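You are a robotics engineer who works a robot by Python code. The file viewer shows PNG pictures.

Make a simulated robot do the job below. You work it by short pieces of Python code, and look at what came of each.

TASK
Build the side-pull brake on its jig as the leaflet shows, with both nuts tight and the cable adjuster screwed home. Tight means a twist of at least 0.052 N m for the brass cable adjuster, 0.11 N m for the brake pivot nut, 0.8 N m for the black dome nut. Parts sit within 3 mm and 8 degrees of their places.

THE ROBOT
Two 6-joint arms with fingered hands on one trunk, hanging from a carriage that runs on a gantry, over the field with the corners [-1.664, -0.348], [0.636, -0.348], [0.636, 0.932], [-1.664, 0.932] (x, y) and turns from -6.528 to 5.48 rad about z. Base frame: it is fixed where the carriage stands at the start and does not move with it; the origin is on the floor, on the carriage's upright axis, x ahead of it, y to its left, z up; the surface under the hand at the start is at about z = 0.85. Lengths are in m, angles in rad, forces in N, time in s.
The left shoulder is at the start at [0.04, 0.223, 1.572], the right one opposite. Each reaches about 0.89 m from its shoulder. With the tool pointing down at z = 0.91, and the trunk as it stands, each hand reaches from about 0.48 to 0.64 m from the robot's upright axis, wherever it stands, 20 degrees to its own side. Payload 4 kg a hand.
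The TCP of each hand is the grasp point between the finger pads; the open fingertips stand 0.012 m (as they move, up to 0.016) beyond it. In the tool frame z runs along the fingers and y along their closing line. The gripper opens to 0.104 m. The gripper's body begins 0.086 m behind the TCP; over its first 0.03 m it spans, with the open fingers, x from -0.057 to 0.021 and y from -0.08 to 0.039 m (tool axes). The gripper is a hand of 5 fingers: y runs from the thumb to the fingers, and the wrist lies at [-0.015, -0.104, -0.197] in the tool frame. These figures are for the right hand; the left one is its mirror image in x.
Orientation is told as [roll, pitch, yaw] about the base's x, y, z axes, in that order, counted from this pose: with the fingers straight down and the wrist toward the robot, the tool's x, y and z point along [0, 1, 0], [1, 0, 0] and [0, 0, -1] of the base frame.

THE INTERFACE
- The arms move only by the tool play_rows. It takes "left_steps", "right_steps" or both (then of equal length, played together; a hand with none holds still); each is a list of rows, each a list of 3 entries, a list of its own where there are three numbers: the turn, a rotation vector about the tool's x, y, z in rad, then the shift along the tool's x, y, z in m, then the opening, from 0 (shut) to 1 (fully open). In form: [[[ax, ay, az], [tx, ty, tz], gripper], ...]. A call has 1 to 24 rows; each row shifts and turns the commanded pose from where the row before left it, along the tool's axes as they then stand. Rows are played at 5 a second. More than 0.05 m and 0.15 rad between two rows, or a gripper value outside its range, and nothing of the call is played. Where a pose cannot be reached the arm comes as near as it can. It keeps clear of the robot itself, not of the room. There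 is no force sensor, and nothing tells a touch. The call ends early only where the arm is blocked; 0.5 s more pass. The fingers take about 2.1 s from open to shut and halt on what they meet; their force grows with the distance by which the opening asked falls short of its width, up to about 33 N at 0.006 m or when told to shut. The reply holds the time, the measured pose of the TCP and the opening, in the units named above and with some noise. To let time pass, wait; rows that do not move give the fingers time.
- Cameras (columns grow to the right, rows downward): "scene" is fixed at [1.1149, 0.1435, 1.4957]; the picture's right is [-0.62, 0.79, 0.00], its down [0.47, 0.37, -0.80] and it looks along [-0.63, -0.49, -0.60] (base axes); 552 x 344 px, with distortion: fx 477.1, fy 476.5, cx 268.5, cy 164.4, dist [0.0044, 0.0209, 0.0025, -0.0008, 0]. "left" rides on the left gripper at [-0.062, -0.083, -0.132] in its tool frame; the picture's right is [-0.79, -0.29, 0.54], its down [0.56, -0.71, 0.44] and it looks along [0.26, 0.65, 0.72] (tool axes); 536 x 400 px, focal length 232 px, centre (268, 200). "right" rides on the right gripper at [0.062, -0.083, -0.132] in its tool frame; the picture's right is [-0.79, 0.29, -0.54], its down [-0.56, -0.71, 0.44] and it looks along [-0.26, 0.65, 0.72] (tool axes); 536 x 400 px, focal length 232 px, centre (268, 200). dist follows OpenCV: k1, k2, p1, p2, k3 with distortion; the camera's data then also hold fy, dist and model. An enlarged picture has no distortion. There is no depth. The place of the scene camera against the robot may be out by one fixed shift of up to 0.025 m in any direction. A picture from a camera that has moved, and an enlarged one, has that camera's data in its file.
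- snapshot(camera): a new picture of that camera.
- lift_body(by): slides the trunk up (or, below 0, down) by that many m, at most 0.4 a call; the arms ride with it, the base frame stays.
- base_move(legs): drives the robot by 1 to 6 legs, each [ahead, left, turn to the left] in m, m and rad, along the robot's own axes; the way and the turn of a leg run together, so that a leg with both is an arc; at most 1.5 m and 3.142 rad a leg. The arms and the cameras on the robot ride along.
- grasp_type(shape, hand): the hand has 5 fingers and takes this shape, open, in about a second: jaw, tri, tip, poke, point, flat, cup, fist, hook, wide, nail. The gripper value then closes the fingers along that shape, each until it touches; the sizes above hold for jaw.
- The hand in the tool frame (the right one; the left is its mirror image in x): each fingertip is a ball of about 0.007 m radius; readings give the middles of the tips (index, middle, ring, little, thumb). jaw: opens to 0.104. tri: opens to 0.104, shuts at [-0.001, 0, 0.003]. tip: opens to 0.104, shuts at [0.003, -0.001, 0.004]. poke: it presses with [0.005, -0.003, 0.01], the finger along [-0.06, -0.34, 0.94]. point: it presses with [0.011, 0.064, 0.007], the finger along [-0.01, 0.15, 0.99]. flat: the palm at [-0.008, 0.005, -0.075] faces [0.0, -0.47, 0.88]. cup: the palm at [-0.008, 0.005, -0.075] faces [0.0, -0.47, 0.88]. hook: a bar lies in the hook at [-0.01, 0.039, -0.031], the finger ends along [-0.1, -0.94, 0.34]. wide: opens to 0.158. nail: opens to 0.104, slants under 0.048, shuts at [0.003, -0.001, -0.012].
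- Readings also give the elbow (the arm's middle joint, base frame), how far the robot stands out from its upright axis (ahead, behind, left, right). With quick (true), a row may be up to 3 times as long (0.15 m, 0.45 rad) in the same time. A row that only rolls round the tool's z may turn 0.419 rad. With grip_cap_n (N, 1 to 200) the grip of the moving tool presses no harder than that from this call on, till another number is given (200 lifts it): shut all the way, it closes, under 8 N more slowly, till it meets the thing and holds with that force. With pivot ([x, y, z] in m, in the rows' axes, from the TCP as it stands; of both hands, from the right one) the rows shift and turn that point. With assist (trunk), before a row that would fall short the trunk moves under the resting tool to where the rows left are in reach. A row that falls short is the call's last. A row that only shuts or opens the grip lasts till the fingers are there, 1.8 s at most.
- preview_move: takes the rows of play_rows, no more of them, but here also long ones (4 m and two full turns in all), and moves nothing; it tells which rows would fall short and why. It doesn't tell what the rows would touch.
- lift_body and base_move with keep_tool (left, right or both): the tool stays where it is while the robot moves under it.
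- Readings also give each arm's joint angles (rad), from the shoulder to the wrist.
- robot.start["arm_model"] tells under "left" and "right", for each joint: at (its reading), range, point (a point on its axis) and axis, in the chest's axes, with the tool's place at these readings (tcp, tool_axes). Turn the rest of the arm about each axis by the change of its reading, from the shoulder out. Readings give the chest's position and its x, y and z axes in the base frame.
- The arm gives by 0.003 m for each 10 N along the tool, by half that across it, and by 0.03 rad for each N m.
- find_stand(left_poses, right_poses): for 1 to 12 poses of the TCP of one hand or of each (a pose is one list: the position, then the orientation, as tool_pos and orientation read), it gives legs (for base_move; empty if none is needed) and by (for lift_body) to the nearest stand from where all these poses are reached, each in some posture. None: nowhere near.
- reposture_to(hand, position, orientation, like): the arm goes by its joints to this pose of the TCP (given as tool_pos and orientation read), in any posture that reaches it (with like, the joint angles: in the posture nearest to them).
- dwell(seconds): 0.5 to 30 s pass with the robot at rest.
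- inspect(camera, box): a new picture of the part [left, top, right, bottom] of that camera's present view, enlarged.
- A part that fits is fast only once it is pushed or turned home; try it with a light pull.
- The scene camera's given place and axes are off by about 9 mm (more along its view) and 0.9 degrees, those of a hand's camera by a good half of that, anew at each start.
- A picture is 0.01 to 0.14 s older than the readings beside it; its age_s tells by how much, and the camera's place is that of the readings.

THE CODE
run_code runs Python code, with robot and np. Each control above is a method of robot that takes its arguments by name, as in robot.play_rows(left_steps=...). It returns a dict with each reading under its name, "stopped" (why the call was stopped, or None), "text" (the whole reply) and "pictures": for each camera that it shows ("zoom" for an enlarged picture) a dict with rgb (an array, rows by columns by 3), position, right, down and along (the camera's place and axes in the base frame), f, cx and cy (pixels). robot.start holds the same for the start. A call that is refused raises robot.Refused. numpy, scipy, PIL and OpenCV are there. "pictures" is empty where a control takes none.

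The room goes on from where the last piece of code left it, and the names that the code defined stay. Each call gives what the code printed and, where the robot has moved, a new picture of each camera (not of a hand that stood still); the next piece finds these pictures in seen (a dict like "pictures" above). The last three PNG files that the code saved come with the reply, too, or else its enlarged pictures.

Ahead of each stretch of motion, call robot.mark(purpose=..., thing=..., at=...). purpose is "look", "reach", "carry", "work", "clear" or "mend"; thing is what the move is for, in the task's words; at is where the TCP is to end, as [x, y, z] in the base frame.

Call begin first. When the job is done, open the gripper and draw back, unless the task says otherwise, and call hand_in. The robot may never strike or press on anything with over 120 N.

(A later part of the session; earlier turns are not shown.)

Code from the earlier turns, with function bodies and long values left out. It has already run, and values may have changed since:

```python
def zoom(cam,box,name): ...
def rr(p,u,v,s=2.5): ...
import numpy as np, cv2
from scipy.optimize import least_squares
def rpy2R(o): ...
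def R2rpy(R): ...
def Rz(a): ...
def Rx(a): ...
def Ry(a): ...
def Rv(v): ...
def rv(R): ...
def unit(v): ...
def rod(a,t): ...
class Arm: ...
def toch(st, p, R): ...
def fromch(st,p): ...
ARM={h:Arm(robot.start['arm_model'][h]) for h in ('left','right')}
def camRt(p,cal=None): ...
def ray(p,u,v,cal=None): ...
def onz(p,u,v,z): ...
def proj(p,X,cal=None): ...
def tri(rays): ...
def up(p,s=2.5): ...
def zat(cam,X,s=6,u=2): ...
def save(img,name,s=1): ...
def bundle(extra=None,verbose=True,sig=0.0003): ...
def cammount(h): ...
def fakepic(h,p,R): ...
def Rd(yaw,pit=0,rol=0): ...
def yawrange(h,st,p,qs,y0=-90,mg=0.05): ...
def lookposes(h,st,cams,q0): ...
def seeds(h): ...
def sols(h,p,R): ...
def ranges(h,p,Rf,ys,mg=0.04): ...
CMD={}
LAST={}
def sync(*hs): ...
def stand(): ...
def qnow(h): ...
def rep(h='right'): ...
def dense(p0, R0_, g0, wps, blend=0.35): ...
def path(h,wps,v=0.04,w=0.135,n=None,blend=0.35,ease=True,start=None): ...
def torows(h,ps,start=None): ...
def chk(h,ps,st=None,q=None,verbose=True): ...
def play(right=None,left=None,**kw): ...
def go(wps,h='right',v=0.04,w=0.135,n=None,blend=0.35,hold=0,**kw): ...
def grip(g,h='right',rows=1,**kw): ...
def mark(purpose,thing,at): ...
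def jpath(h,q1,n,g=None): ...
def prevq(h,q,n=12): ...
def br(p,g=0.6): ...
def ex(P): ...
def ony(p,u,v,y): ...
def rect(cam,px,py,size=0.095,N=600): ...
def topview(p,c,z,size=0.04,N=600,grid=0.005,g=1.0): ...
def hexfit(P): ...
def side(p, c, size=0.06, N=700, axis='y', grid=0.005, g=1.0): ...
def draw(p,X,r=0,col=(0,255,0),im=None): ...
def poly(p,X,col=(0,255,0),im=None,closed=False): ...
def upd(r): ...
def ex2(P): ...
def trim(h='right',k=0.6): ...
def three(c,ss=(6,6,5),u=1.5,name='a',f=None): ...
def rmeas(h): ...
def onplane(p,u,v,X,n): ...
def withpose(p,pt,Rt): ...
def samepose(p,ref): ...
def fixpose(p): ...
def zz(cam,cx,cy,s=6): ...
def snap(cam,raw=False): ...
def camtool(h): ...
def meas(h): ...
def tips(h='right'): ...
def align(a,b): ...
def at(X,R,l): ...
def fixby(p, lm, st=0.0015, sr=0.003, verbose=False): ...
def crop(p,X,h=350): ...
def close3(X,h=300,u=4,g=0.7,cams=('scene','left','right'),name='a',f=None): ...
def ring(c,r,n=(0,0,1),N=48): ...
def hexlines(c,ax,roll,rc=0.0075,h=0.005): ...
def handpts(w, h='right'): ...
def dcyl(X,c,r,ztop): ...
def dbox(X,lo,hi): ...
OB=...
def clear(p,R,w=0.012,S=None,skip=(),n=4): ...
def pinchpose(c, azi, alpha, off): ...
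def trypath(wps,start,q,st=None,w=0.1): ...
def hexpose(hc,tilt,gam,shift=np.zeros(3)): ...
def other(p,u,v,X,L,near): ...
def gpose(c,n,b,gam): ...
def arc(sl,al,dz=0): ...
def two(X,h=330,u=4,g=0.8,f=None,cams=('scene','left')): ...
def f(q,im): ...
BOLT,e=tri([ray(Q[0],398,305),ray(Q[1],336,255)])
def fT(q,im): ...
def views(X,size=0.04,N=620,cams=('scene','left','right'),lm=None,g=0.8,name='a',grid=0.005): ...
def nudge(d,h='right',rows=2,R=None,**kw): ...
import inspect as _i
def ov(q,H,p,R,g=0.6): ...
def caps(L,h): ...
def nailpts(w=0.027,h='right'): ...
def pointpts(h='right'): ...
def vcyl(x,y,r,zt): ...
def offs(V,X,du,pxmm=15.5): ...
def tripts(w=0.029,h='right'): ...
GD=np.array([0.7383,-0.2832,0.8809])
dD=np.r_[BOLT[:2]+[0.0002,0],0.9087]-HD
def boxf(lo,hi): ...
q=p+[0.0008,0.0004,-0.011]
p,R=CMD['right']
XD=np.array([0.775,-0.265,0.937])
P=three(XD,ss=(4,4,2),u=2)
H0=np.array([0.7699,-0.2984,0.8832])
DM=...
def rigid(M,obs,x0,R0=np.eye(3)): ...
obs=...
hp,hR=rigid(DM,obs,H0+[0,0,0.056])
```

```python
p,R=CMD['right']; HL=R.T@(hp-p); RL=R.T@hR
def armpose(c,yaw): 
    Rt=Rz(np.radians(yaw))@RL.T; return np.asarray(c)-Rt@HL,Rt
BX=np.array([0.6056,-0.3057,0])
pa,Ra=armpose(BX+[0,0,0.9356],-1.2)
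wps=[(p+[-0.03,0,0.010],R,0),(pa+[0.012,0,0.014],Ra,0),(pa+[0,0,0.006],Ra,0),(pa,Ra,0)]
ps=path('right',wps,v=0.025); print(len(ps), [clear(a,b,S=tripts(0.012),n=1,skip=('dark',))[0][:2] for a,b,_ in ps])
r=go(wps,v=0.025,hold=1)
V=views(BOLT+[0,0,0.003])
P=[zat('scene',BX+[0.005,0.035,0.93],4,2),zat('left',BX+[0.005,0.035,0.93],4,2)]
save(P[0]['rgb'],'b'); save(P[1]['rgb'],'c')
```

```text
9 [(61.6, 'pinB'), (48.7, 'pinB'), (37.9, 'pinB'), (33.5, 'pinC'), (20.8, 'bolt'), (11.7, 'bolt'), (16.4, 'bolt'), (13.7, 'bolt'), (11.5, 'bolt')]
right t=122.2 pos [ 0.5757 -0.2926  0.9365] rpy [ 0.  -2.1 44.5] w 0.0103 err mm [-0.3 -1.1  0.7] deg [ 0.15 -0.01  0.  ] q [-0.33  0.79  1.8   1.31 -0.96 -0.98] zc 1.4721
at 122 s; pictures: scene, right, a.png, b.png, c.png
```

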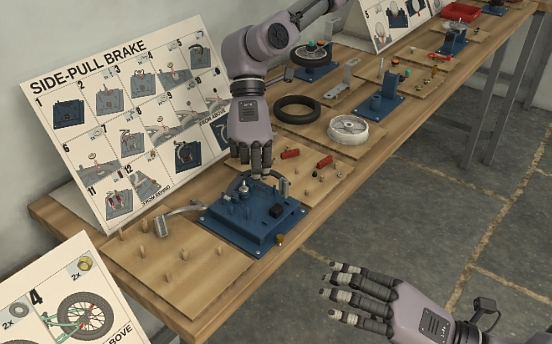

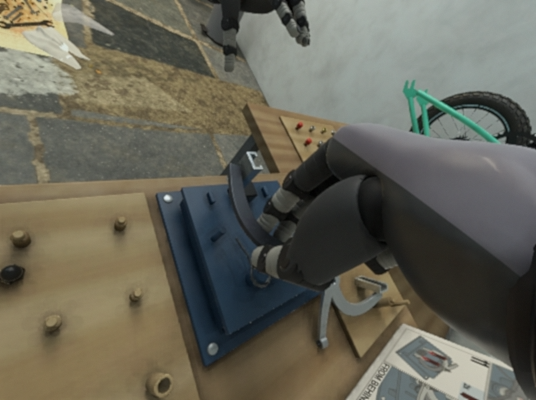

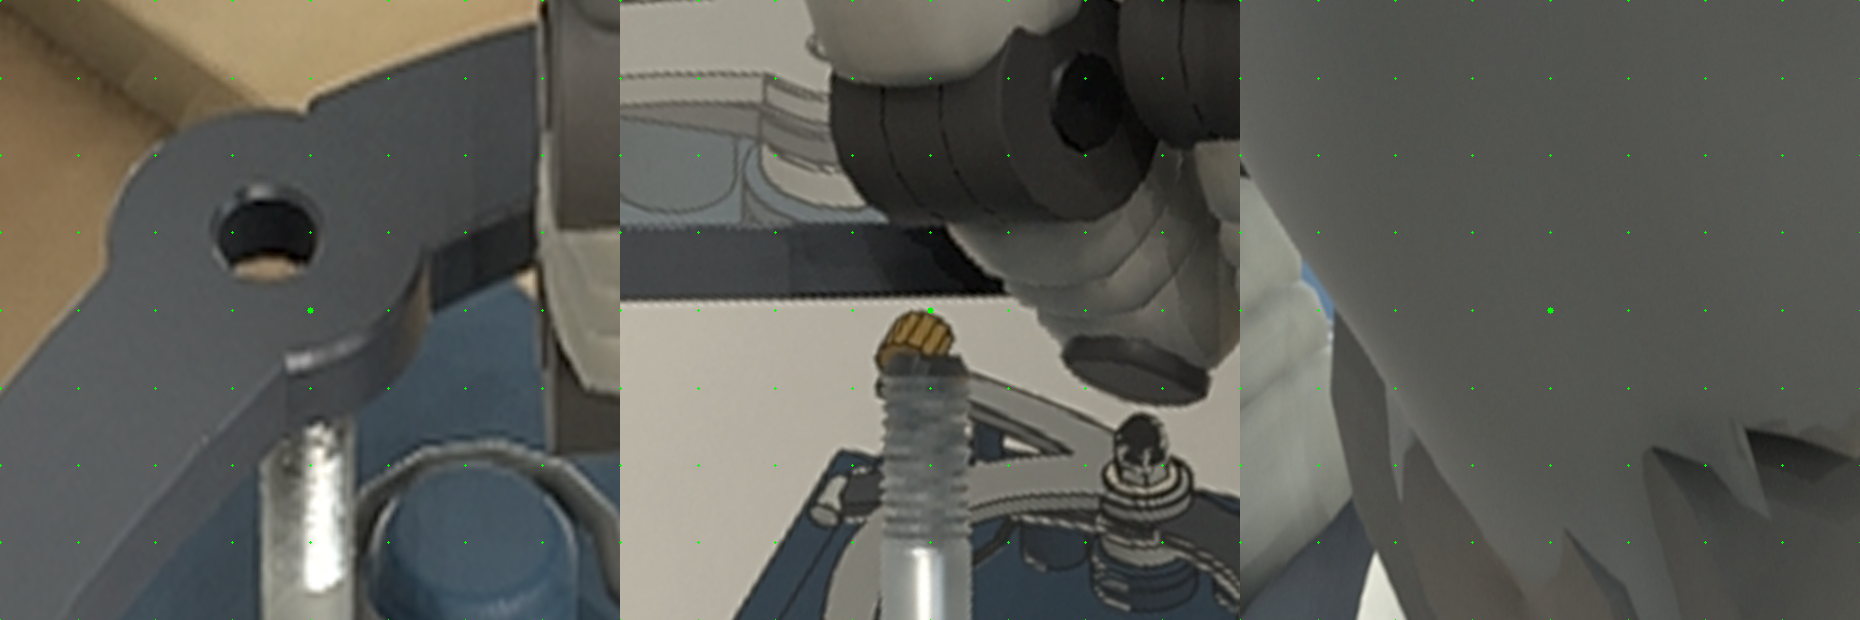

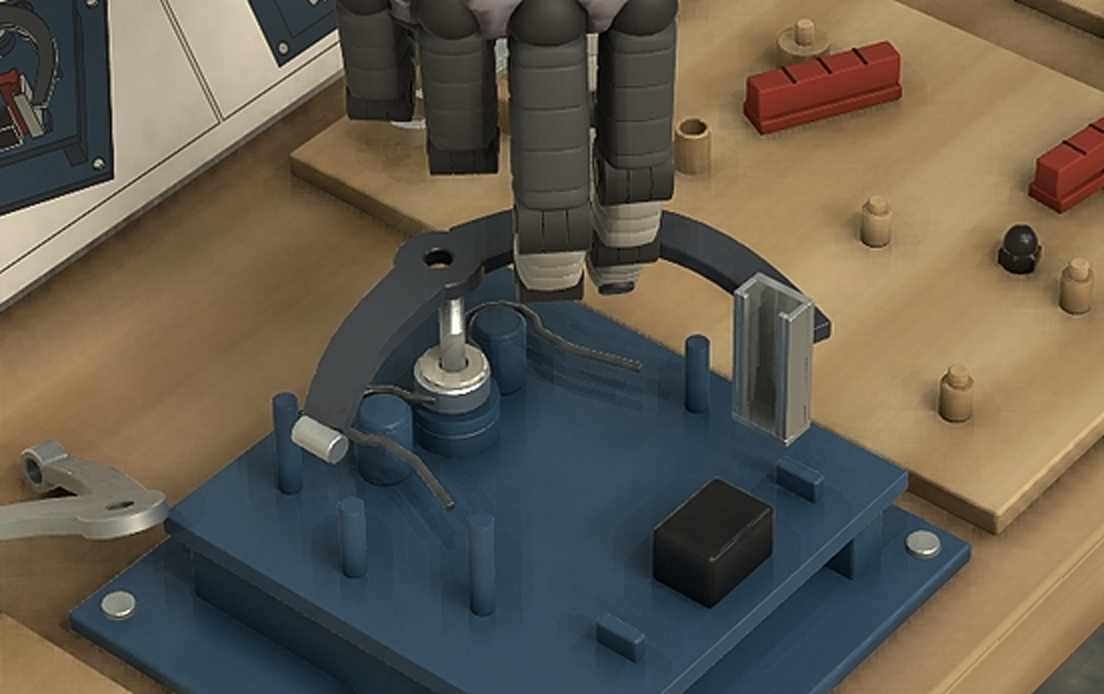

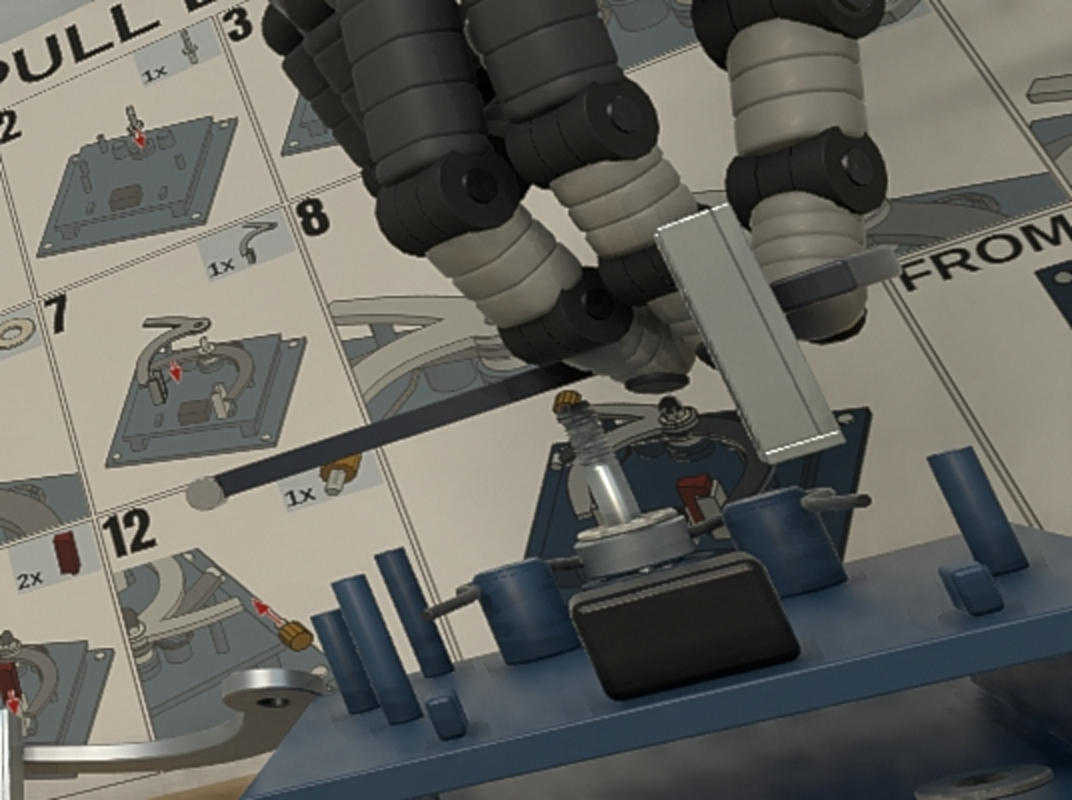

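```python
obs=[(P[0],k,uv) for k,uv in dict(tbm=(759,272),tbp=(813,299),tfp=(787,321),tfm=(734,293),bfp=(788,445),bbp=(811,425),cyl=(336,449),hole=(438,258)).items()]+[(P[1],k,uv) for k,uv in dict(tfp=(654,230),tbp=(709,211),bfp=(765,465),bbp=(823,453),bbm=(844,442),cyl=(204,494)).items()]
hp,hR=rigid(DM,obs,BX+[0,0,0.9356])
print(onz(P[0],438,258,0.9357))
```

```text
pos [ 0.6069 -0.3071  0.9354] rot deg [ 0.18  0.78 -1.85] res [-0.3  0.6 -0.2  0.9  0.2  0.2 -0.2  0.1 -0.7  0.6 -0.5  0.7 -0.7 -0.3  0.8  0.2 -0.2 -0.   1.7 -0.9 -0.  -0.5  2.  -1.8 -2.4 -0.6  0.1  0.6]
[ 0.6074 -0.3077  0.9357]
at 122 s; pictures: none, as the robot has not moved
```

```python
def rotabout(h,c,rv_deg,d=(0,0,0)):
    p,R=CMD[h]; Q=Rv(np.radians(rv_deg)); return c+Q@(p-c)+np.array(d)*0.001,Q@R
q,Rq=rotabout('right',np.array([0.6074,-0.3077,0.9357]),[0,-0.6,0.5],[-1.8,2.0,-2.2])
r=play(right=[(q,Rq,0)]*2)
V=views(BOLT+[0,0,0.003],cams=('scene','left'))
```

```text
right t=122.8 pos [ 0.5732 -0.2922  0.9335] rpy [-0.7 -2.5 45.1] w 0.0103 err mm [-0.9 -2.3  0.3] deg [-0.03 -0.19  0.09] q [-0.34  0.79  1.8   1.32 -0.94 -1.  ] zc 1.4721
at 123 s; pictures: scene, a.png
```

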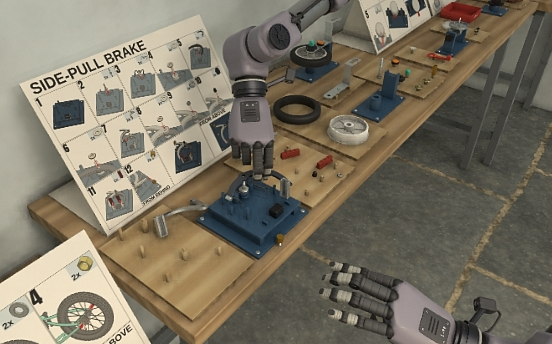

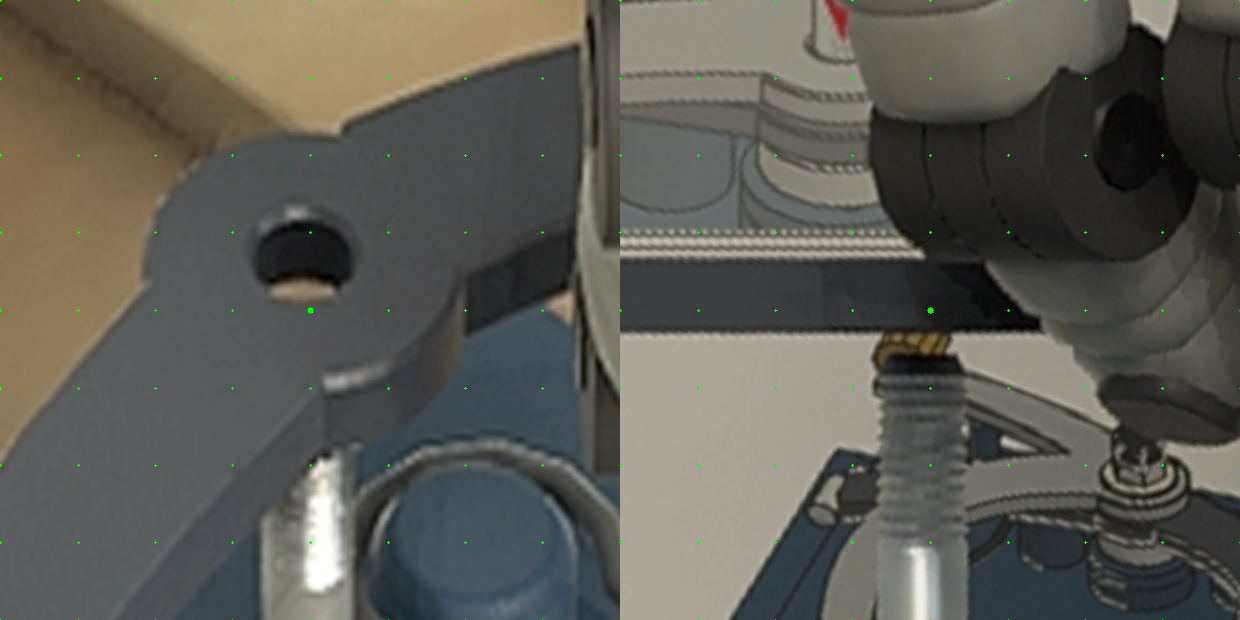

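```python
p,R=CMD['right']; d=np.array([0.0002,0.0004,0])
r=play(right=[(p+d+[0,0,-z],R,0) for z in (0.0005,0.002,0.0045,0.0075)])
V=views(BOLT+[0,0,-0.003],cams=('scene','left'))
```

```text
right t=123.8 pos [ 0.5725 -0.2905  0.9259] rpy [-0.5 -2.5 45.1] w 0.0103 err mm [-1.8 -1.1  0.1] deg [ 0.08 -0.11  0.09] q [-0.33  0.77  1.78  1.31 -0.95 -1.02] zc 1.4721
at 124 s; pictures: scene, right, a.png
```

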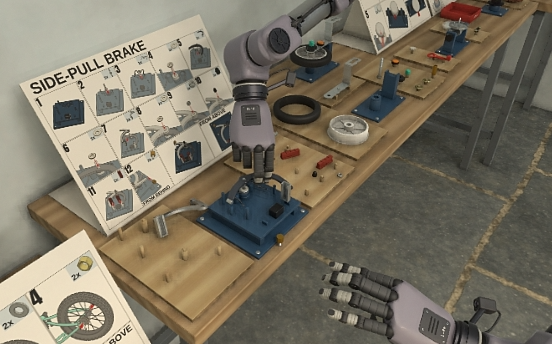

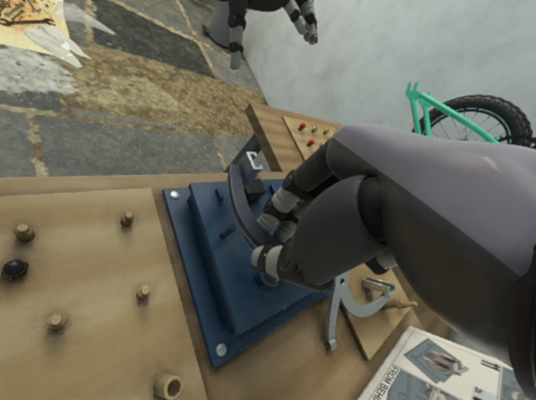

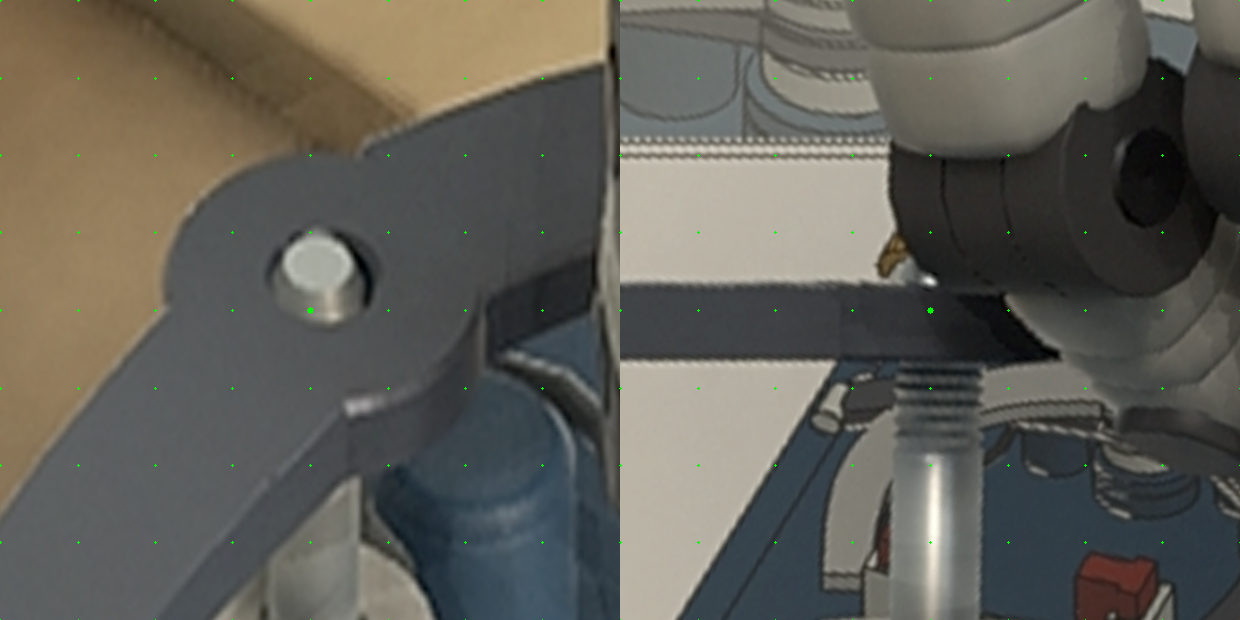

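```python
p,R=CMD['right']; d=np.array([0.0011,-0.0003,0])
r=play(right=[(p+d+[0,0,-z],R,0) for z in (0.002,0.005,0.009,0.012)])
V=views(BOLT+[0,0,-0.012],cams=('scene','left'))
P=[zat('scene',BX+[0.005,0.035,0.90],4,2),zat('left',BX+[0.005,0.035,0.90],5,2)]
save(P[0]['rgb'],'b'); save(side(P[1],np.array([0.605,-0.2205,0.90]),0.12,1200,'y',grid=0.005,g=0.7),'c')
```

```text
right t=125.0 pos [ 0.5746 -0.2911  0.9134] rpy [-0.5 -2.5 45.1] w 0.0103 err mm [-0.7 -1.4 -0.3] deg [ 0.01 -0.07  0.09] q [-0.3   0.73  1.73  1.3  -0.97 -1.07] zc 1.4721
at 125 s; pictures: scene, right, a.png, b.png, c.png
```

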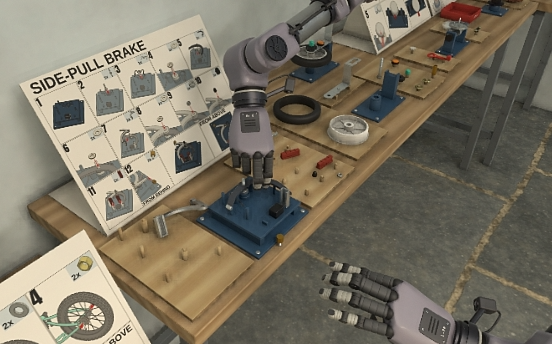

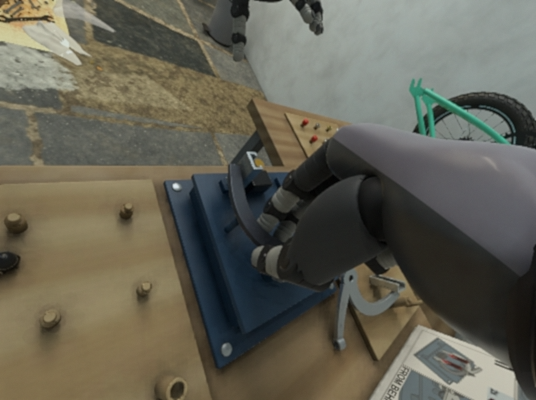

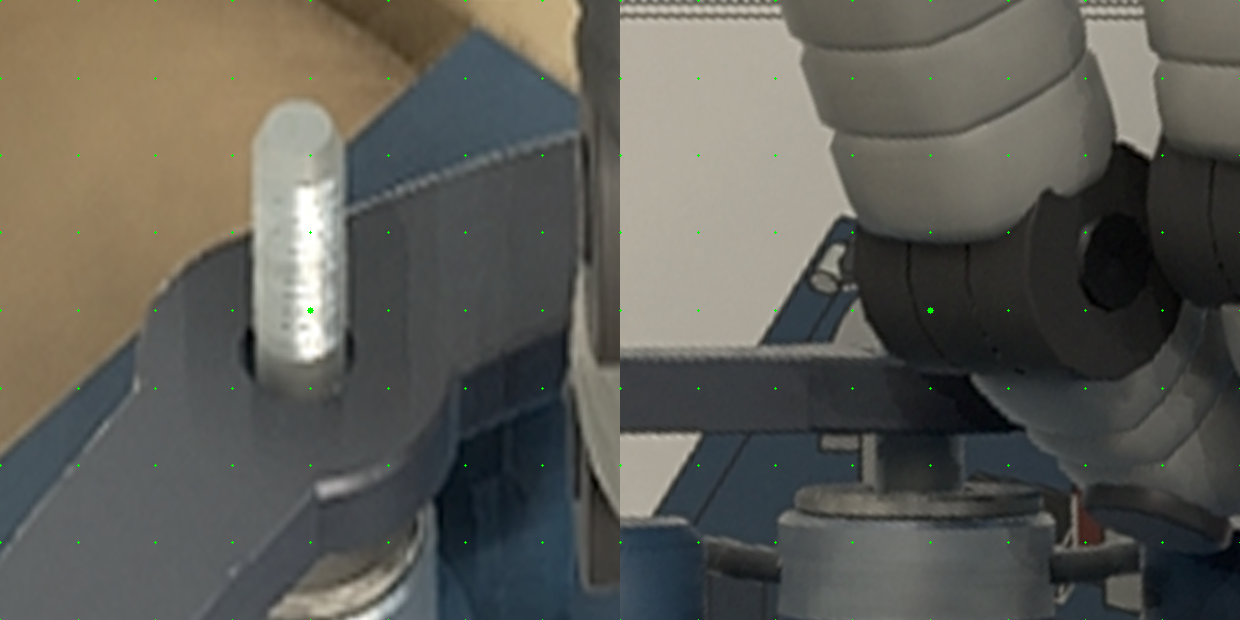

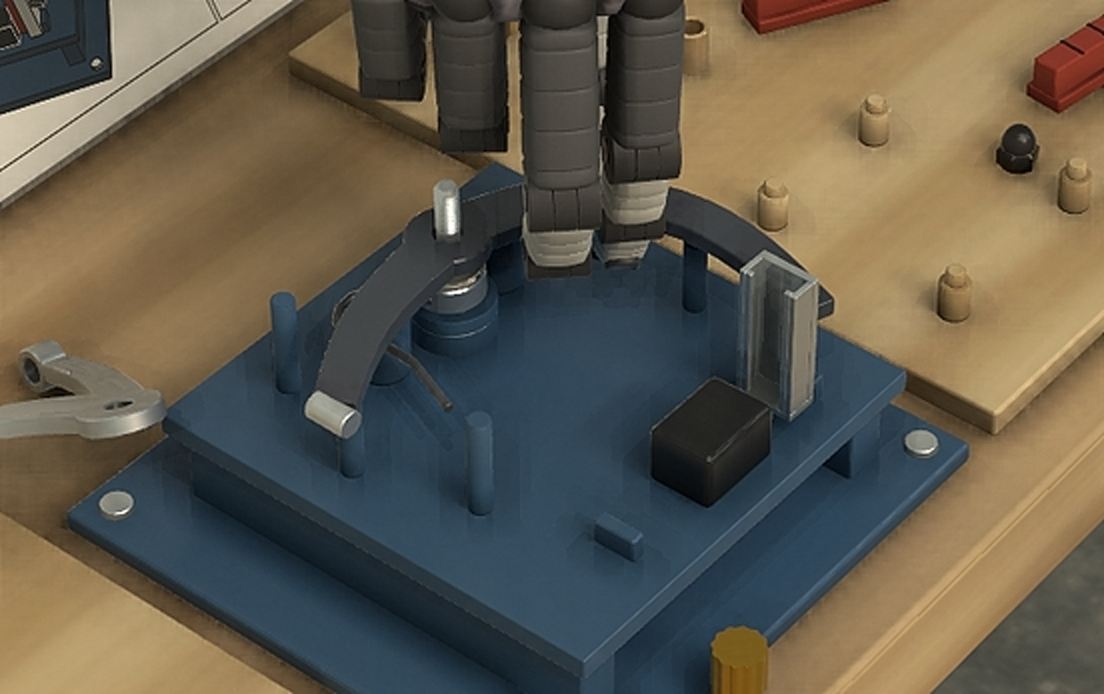

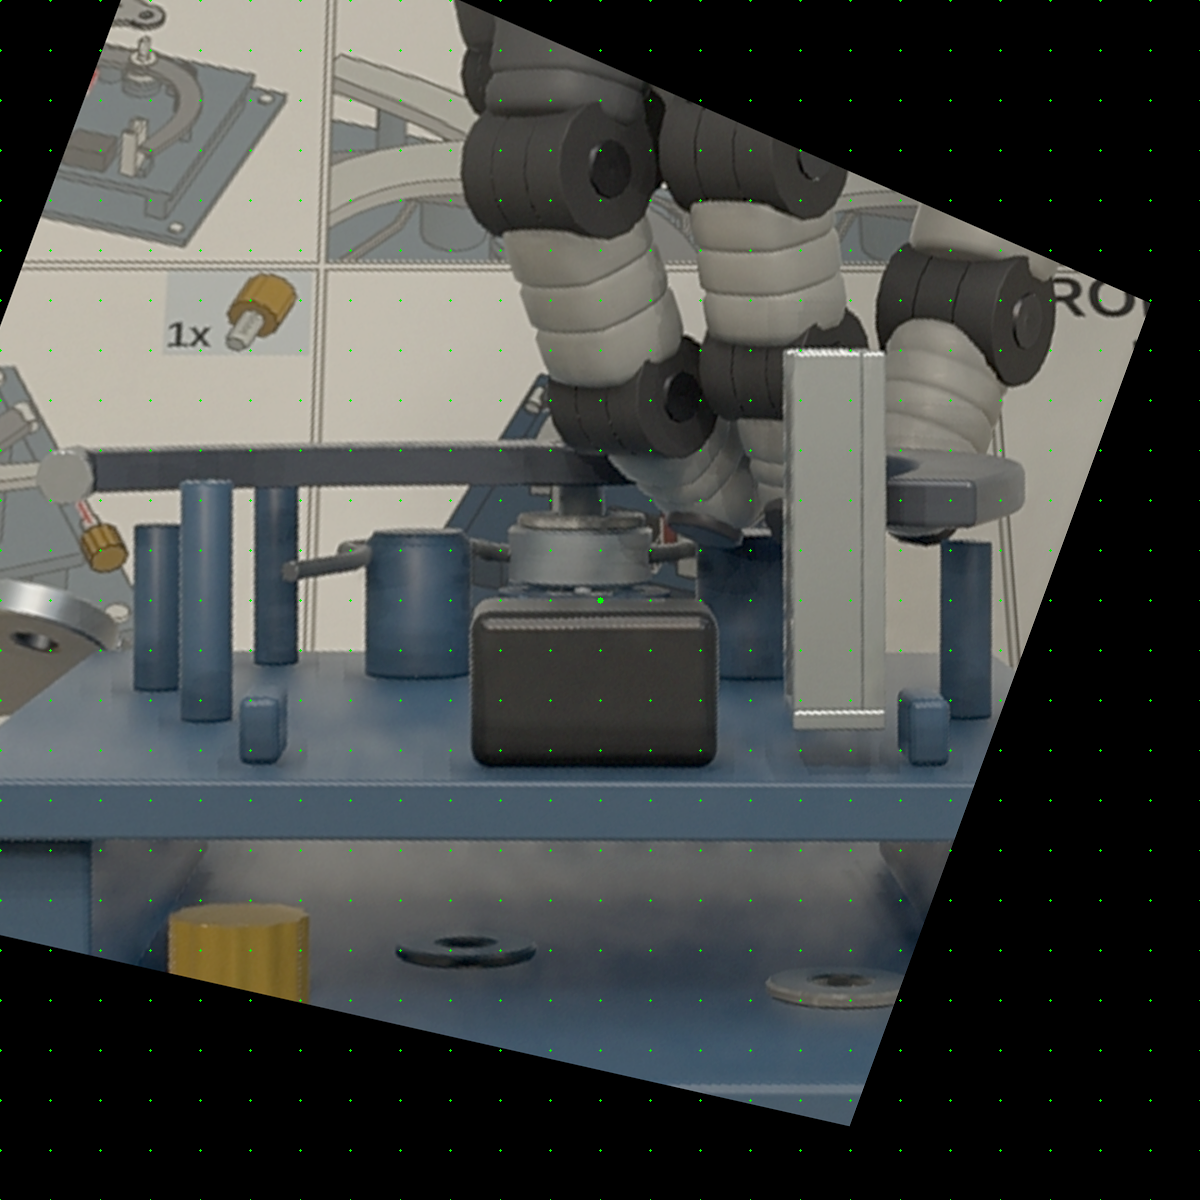

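```python
q1,R1=rotabout('right',BX+[0,0,0.91],[0,0,0.6],[-0.2,0.2,-2.0])
q2,R2=rotabout('right',BX+[0,0,0.91],[0,0,1.3],[-0.3,0.3,-3.9])
r=play(right=[(q1,R1,0),(q2,R2,0),(q2,R2,0)])
mark('clear','dark brake arm',q2+[0,0,0.045])
r=play(right=[(q2,R2,0.2),(q2,R2,0.22),(q2+[0,0,0.006],R2,0.26),(q2+[0,0,0.02],R2,0.28),(q2+[0,0,0.036],R2,0.28),(q2+[0,0,0.045],R2,0.28)])
V=views(BOLT+[0,0,-0.015],cams=('scene','left'))
P=[zat('scene',BX+[0.005,0.035,0.90],4,2),zat('left',BX+[0.005,0.035,0.90],5,2)]
save(P[0]['rgb'],'b'); save(side(P[1],np.array([0.605,-0.2205,0.90]),0.12,1200,'y',grid=0.005,g=0.7),'c')
```

```text
right t=125.7 pos [ 0.5738 -0.2913  0.9093] rpy [-0.6 -2.5 46.4] w 0.0103 err mm [-0.9 -1.1 -0.5] deg [-0.01 -0.08  0.08] q [-0.29  0.72  1.72  1.31 -0.99 -1.1 ] zc 1.4721
right t=128.3 pos [ 0.5751 -0.291   0.9546] rpy [-0.5 -2.4 46.4] w 0.028 err mm [ 0.4 -0.8 -0.3] deg [-0.01 -0.06  0.09] q [-0.36  0.86  1.86  1.35 -0.93 -0.96] zc 1.4721
at 128 s; pictures: scene, right, a.png, b.png, c.png
```

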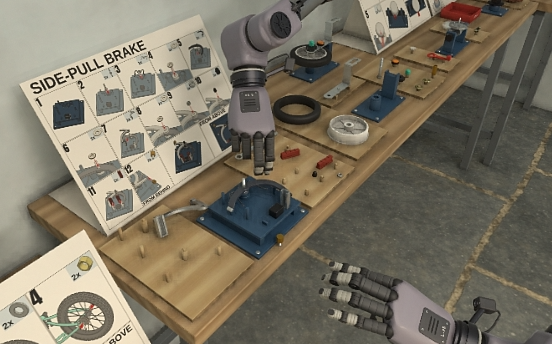

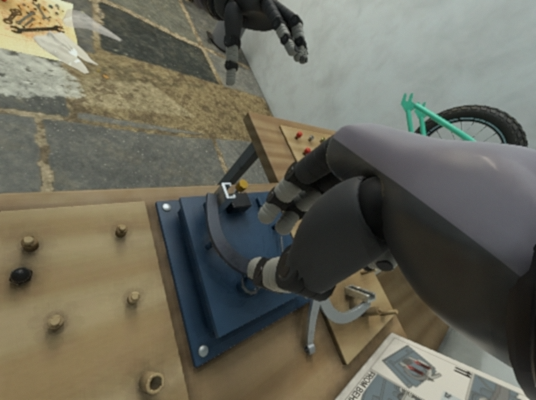

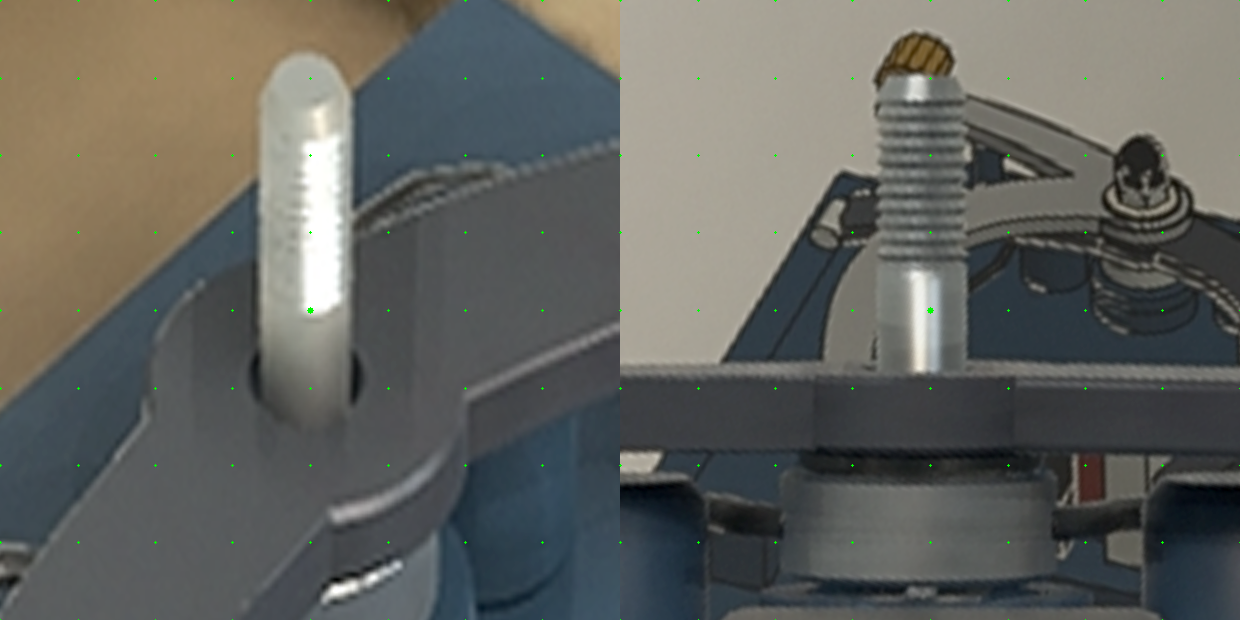

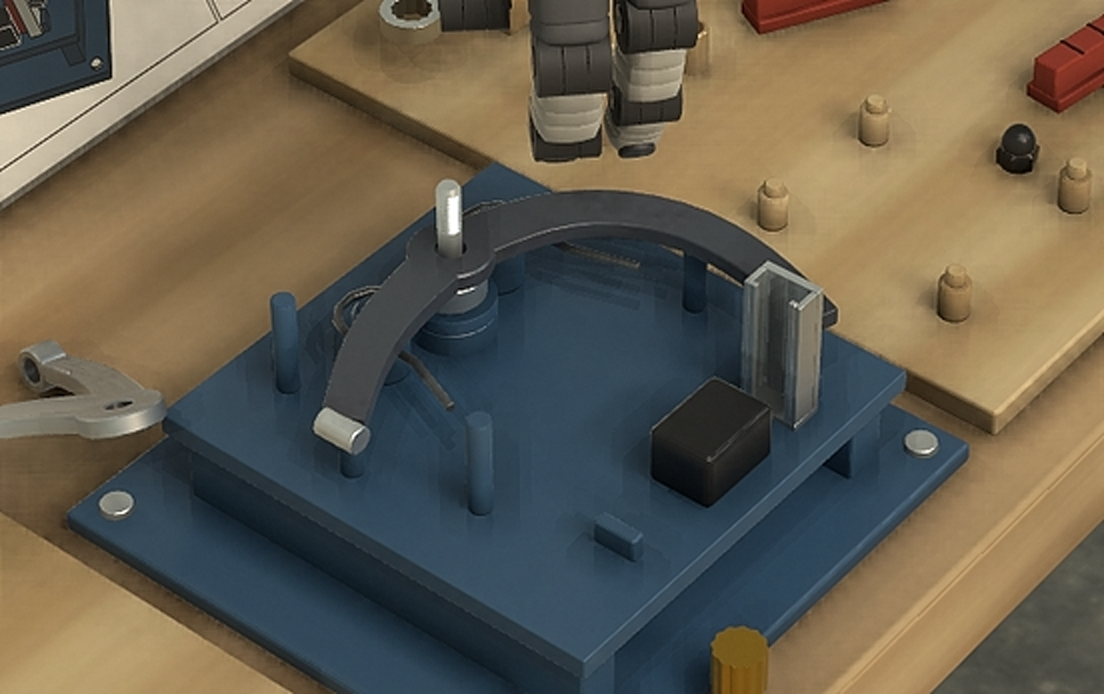

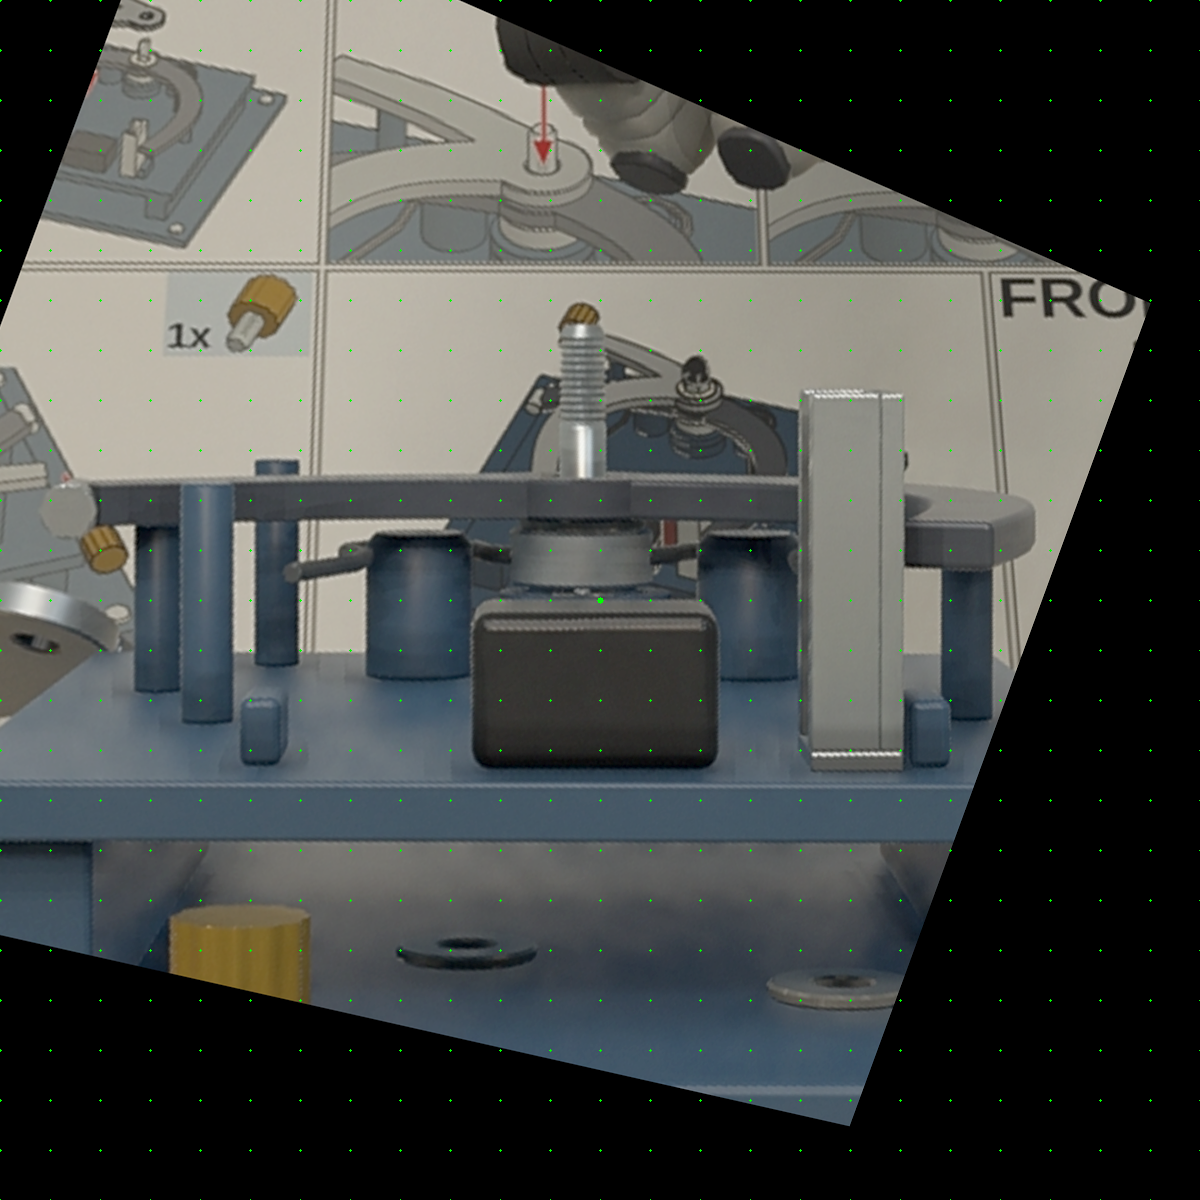

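```python
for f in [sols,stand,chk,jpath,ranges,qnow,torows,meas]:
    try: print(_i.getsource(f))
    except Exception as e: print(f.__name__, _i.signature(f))
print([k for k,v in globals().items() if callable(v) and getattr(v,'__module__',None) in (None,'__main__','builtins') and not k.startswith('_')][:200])
print(stand()); print(ARM if len(str(ARM))<2500 else type(ARM))
```

```text
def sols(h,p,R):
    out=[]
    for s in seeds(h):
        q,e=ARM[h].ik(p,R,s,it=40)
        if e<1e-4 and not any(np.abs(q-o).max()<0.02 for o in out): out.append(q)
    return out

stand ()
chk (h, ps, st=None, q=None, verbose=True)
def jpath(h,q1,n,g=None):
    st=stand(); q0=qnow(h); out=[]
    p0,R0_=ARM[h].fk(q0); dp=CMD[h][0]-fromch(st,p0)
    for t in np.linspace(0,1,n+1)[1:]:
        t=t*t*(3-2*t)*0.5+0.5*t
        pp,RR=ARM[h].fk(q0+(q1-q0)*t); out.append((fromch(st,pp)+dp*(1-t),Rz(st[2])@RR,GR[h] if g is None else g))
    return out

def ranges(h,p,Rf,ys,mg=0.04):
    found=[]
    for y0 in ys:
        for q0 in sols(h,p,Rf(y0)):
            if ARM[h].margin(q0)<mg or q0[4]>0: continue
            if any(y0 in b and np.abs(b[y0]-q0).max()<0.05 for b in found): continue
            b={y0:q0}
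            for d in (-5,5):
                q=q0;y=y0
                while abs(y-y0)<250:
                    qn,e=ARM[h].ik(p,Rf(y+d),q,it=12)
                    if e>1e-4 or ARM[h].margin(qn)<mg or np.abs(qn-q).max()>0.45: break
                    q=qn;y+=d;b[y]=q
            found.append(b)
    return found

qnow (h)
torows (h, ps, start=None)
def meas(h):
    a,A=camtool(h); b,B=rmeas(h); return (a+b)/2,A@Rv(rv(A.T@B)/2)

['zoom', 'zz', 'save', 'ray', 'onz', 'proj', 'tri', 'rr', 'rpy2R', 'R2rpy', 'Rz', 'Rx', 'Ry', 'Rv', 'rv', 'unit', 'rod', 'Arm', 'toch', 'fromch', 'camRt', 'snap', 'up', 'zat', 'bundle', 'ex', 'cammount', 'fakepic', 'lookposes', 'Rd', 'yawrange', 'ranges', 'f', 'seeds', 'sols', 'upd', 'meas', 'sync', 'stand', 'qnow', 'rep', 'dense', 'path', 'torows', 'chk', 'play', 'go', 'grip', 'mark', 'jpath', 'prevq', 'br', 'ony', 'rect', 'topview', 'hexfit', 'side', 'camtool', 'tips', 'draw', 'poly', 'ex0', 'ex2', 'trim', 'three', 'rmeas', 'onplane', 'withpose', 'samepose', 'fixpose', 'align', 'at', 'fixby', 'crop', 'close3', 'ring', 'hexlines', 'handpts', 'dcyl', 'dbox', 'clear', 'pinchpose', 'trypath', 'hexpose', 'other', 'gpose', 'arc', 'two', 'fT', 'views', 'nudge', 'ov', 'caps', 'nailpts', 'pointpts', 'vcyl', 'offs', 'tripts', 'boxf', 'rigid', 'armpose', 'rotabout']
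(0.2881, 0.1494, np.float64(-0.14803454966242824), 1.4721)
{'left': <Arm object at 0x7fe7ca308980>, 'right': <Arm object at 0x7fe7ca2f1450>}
at 128 s; pictures: none, as the robot has not moved
```

```python
OB.pop('dark',None)
OB['holderR']=boxf([0.5745,-0.2362,0.88],[0.5835,-0.2205,0.921])
DPL=np.array([(0.8311,-0.279),(0.81,-0.291),(0.79,-0.297),(0.77,-0.2984),(0.752,-0.293),(0.7383,-0.2832),(0.730,-0.268),(0.7275,-0.252),(0.730,-0.235),(0.735,-0.218)])-H0[:2]+BX[:2]
def strip(PL,hw,z0,z1):
    Q=np.vstack([np.linspace(a,b,8) for a,b in zip(PL[:-1],PL[1:])])
    def f(X):
        d=np.linalg.norm(X[:,None,:2]-Q[None],axis=2).min(1)-hw; e=np.maximum(z0-X[:,2],X[:,2]-z1)
        return np.hypot(np.maximum(d,0),np.maximum(e,0))+np.minimum(np.maximum(d,e),0)
    return f
OB['darkarm']=strip(DPL,0.007,0.9037,0.9087)
PTIP=np.array([0.011,0.063,0.0])
def rakeR(h,A,rho,th):
    A,rho,th=np.radians([A,rho,th]); u=np.array([np.cos(A)*np.cos(th),np.sin(A)*np.cos(th),-np.sin(th)])
    Pn=np.array([-np.sin(A),np.cos(A),0])*(1 if h=='left' else -1); upv=np.cross(u,np.array([-np.sin(A),np.cos(A),0]))
    m=np.cos(rho)*Pn+np.sin(rho)*upv; l=np.cos(rho)*upv-np.sin(rho)*Pn
    ut=unit([0,0.15,0.99]); mt=unit([0,-0.99,0.15]); lt_=np.array([1.,0,0])*(1 if h=='left' else -1)
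    return np.c_[u,m,l]@np.c_[ut,mt,lt_].T
def rakeP(h,X,R): return np.asarray(X)-R@(PTIP*[(-1 if h=='left' else 1),1,1])
def rakeclear(h,X,R,n=3):
    S=pointpts(h); p=rakeP(h,X,R)
    a=clear(p,R,S=S,skip=('base',),n=n); b=clear(p,R,S=S[5:],n=30); b=[x for x in b if x[1]=='base']
    return sorted(a+b)[:n]
WC=np.array([0.6193,-0.260,0.8655]); WB=np.array([0.5797,-0.238,0.8655])
for h in ('left','right'):
  for nm,W in (('C',WC),('C+4',WC+[0,0.004,0]),('B',WB)):
    res=[]
    for A in range(-130,-45,5):
        for rho in range(0,100,5):
            for th in (0,1,2,3,4,6,8):
                R=rakeR(h,A,rho,th); c=rakeclear(h,W,R)
                if c[0][0]>0: res.append((c[0][0]+0.2*min(c[2][0],6),A,rho,th,c))
    res.sort(reverse=True); print(h,nm,len(res),np.linalg.det(R).round(2)); [print('  ',r_[1:]) for r_ in res[:5]]
```

```text
left C 0 1.0
left C+4 0 1.0
left B 902 1.0
   (-90, 35, 3, [(1.9, 'base', 0), (2.1, 'plate', 7), (6.1, 'holderR', 4)])
   (-90, 30, 3, [(1.9, 'base', 0), (2.2, 'plate', 7), (6.1, 'holderR', 4)])
   (-90, 25, 3, [(1.9, 'base', 0), (2.3, 'plate', 7), (6.1, 'holderR', 4)])
   (-90, 20, 3, [(1.9, 'base', 0), (2.4, 'plate', 7), (6.1, 'holderR', 4)])
   (-95, 35, 3, [(1.9, 'base', 0), (2.1, 'plate', 7), (6.1, 'holderR', 4)])
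right C 0 1.0
right C+4 1 1.0
   (-95, 65, 0, [(0.3, 'stopL', 36), (0.4, 'plate', 12), (0.7, 'block', 38)])
right B 1037 1.0
   (-105, 0, 4, [(2.2, 'plate', 7), (2.3, 'base', 0), (5.8, 'holderR', 4)])
   (-95, 5, 4, [(2.2, 'plate', 7), (2.3, 'base', 0), (5.7, 'holderR', 4)])
   (-100, 0, 4, [(2.2, 'plate', 7), (2.3, 'base', 0), (5.7, 'holderR', 4)])
   (-110, 0, 4, [(2.1, 'plate', 7), (2.3, 'base', 0), (5.9, 'holderR', 4)])
   (-105, 5, 4, [(2.1, 'plate', 7), (2.3, 'base', 0), (5.8, 'holderR', 4)])
at 128 s; pictures: none, as the robot has not moved
```

```python
for h in ('left','right'):
  for dx in (0,0.004):
   for dy in (0,0.004,0.006):
    W=WC+[dx,dy,0]; res=[]
    for A in range(-120,-45,3):
        for rho in range(10,100,4):
            for th in (0,1,2):
                R=rakeR(h,A,rho,th); c=rakeclear(h,W,R,4)
                res.append((c[0][0]+0.1*c[1][0]+0.1*c[2][0],A,rho,th,c))
    res.sort(reverse=True); print(h,dx,dy); [print('  ',r_[1:]) for r_ in res[:2]]
S=pointpts('left'); print([(i,(S[i]*1000).round()) for i in (7,10,11,12,13,35,36,37,38,39,40)])
```

```text
left 0 0
   (-81, 22, 2, [(-0.5, 'block', 36), (-0.4, 'plate', 12), (0.7, 'stopL', 38), (1.6, 'base', 0)])
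   (-81, 22, 1, [(-0.6, 'block', 36), (0.1, 'stopL', 38), (0.5, 'plate', 12), (1.3, 'base', 0)])
left 0 0.004
   (-84, 22, 2, [(0.1, 'stopL', 36), (0.2, 'adj', 15), (0.6, 'plate', 10), (1.3, 'block', 36)])
   (-78, 18, 1, [(-0.2, 'block', 36), (0.4, 'stopL', 38), (1.3, 'base', 0), (1.3, 'plate', 20)])
left 0 0.006
   (-78, 18, 1, [(0.5, 'block', 36), (1.3, 'base', 0), (1.3, 'plate', 20), (1.7, 'stopL', 36)])
   (-78, 18, 0, [(0.6, 'base', 5), (0.6, 'block', 36), (0.8, 'plate', 20), (1.7, 'stopL', 36)])
left 0.004 0
   (-108, 18, 1, [(-0.2, 'stopL', 36), (-0.0, 'plate', 13), (0.3, 'table', 76), (0.8, 'adj', 14)])
   (-75, 22, 1, [(-0.3, 'block', 36), (0.3, 'stopL', 38), (0.4, 'plate', 12), (1.3, 'base', 0)])
left 0.004 0.004
   (-69, 14, 1, [(0.3, 'block', 36), (0.3, 'plate', 20), (1.2, 'base', 5), (1.2, 'stopL', 36)])
   (-69, 14, 2, [(0.3, 'block', 36), (0.4, 'plate', 20), (1.0, 'stopL', 36), (1.6, 'base', 0)])
left 0.004 0.006
   (-72, 18, 1, [(1.0, 'block', 36), (1.3, 'base', 0), (1.6, 'plate', 10), (1.9, 'stopL', 36)])
   (-69, 14, 2, [(1.0, 'plate', 10), (1.2, 'block', 36), (1.6, 'base', 0), (1.9, 'stopL', 36)])
right 0 0
   (-96, 62, 0, [(-1.2, 'plate', 12), (-0.3, 'block', 38), (0.5, 'stopL', 35), (1.0, 'base', 0)])
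   (-93, 66, 0, [(-1.3, 'plate', 12), (0.2, 'block', 38), (0.6, 'stopL', 35), (1.0, 'base', 0)])
right 0 0.004
   (-93, 66, 0, [(0.3, 'block', 38), (0.4, 'plate', 12), (0.6, 'stopL', 36), (1.0, 'base', 0)])
   (-90, 70, 0, [(-0.1, 'stopL', 36), (0.3, 'plate', 12), (0.7, 'block', 38), (1.0, 'base', 0)])
right 0 0.006
   (-93, 66, 0, [(0.7, 'stopL', 36), (0.8, 'block', 38), (0.9, 'plate', 10), (1.0, 'base', 0)])
   (-81, 78, 0, [(0.6, 'plate', 10), (0.9, 'stopL', 36), (1.0, 'base', 0), (1.0, 'block', 38)])
right 0.004 0
   (-93, 58, 0, [(-1.0, 'plate', 12), (-0.6, 'block', 38), (0.7, 'holderR', 21), (1.0, 'base', 0)])
   (-96, 58, 0, [(-1.0, 'adj', 15), (-1.0, 'plate', 12), (-0.0, 'stopL', 35), (0.7, 'block', 38)])
right 0.004 0.004
   (-87, 66, 0, [(0.3, 'plate', 12), (0.3, 'stopL', 36), (0.6, 'block', 38), (1.0, 'base', 0)])
   (-90, 62, 0, [(0.1, 'block', 38), (0.5, 'plate', 12), (1.0, 'base', 0), (1.0, 'stopL', 36)])
right 0.004 0.006
   (-90, 62, 0, [(0.7, 'block', 38), (1.0, 'base', 0), (1.0, 'plate', 10), (1.2, 'stopL', 36)])
   (-87, 66, 0, [(0.6, 'stopL', 36), (0.9, 'plate', 10), (1.0, 'base', 0), (1.2, 'block', 38)])
[(7, array([-11.,  58., -28.,   8.])), (10, array([-11.,  54., -44.,   9.])), (11, array([-11.,  54., -44.,   9.])), (12, array([-11.,  51., -48.,   9.])), (13, array([-11.,  48., -53.,   9.])), (35, array([ 10.,  34., -41.,   9.])), (36, array([ 10.,  34., -30.,   9.])), (37, array([ 10.,  34., -30.,   9.])), (38, array([ 10.,  24., -30.,   9.])), (39, array([ 10.,  15., -31.,   8.])), (40, array([ 10.,   5., -31.,   8.]))]
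at 128 s; pictures: none, as the robot has not moved
```

```python
def S_(h,st,p,R): return sols(h,toch(st,p),Rz(-st[2])@R)
def best(h,st,p,R):
    o=[(ARM[h].margin(q),q) for q in S_(h,st,p,R)]
    return sorted(o,key=lambda x:-x[0])
st=stand(); print(qnow('left'),qnow('right'))
pl,Rl=CMD['left']; Mx=np.diag([-1,1,1.])
Rr0=Mx@Rl@Mx; CAMR=np.array([0.062,-0.083,-0.132])
def obspose(c,yaw,pitch=0):
    R=Rz(np.radians(yaw))@Rx(np.radians(pitch))@Rr0; return np.asarray(c)-R@CAMR,R
po,Ro=obspose([0.39,0.05,0.90],35); print(po,Ro@np.array([-0.26,0.65,0.72]))
Rk=rakeR('left',-76,18,1); pk=rakeP('left',WC,Rk); print(pk,np.degrees(R2rpy(Rk)))
Rp=Rd(12); pp_=np.array([0.60,-0.205,0.852])
for st in [stand(),(0.36,0.17,np.radians(-35),1.472),(0.40,0.17,np.radians(-45),1.472),(0.40,0.2,np.radians(-60),1.472),(0.35,0.2,np.radians(-60),1.472),(0.35,0.25,np.radians(-75),1.472),(0.40,0.2,np.radians(-60),1.35),(0.35,0.25,np.radians(-75),1.35)]:
    print(np.round(st,2))
    for nm,h,p,R in (('obs','right',po,Ro),('rake','left',pk,Rk),('lip','left',pp_,Rp)):
        print('   ',nm,[(round(m,2),q.round(2)) for m,q in best(h,st,p,R)[:3]])
```

```text
[ 0.276 -0.147  0.731  1.873 -1.211 -2.009] [-0.36   0.857  1.861  1.351 -0.934 -0.963]
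[ 0.3877 -0.1178  0.8992] [ 0.0491 -0.9856  0.1861]
[ 0.6713 -0.2378  0.8954] [  91.7486   17.9446 -157.2666]
[ 0.29  0.15 -0.15  1.47]
Traceback (most recent call last):
  File "code130", line 16, in <module>
    print('   ',nm,[(round(m,2),q.round(2)) for m,q in best(h,st,p,R)[:3]])
                                                       ~~~~^^^^^^^^^^
  File "code130", line 3, in best
    o=[(ARM[h].margin(q),q) for q in S_(h,st,p,R)]
                                     ~~^^^^^^^^^^
  File "code130", line 1, in S_
    def S_(h,st,p,R): return sols(h,toch(st,p),Rz(-st[2])@R)
                                    ~~~~^^^^^^
TypeError: toch() missing 1 required positional argument: 'R'
at 128 s; pictures: none, as the robot has not moved
```

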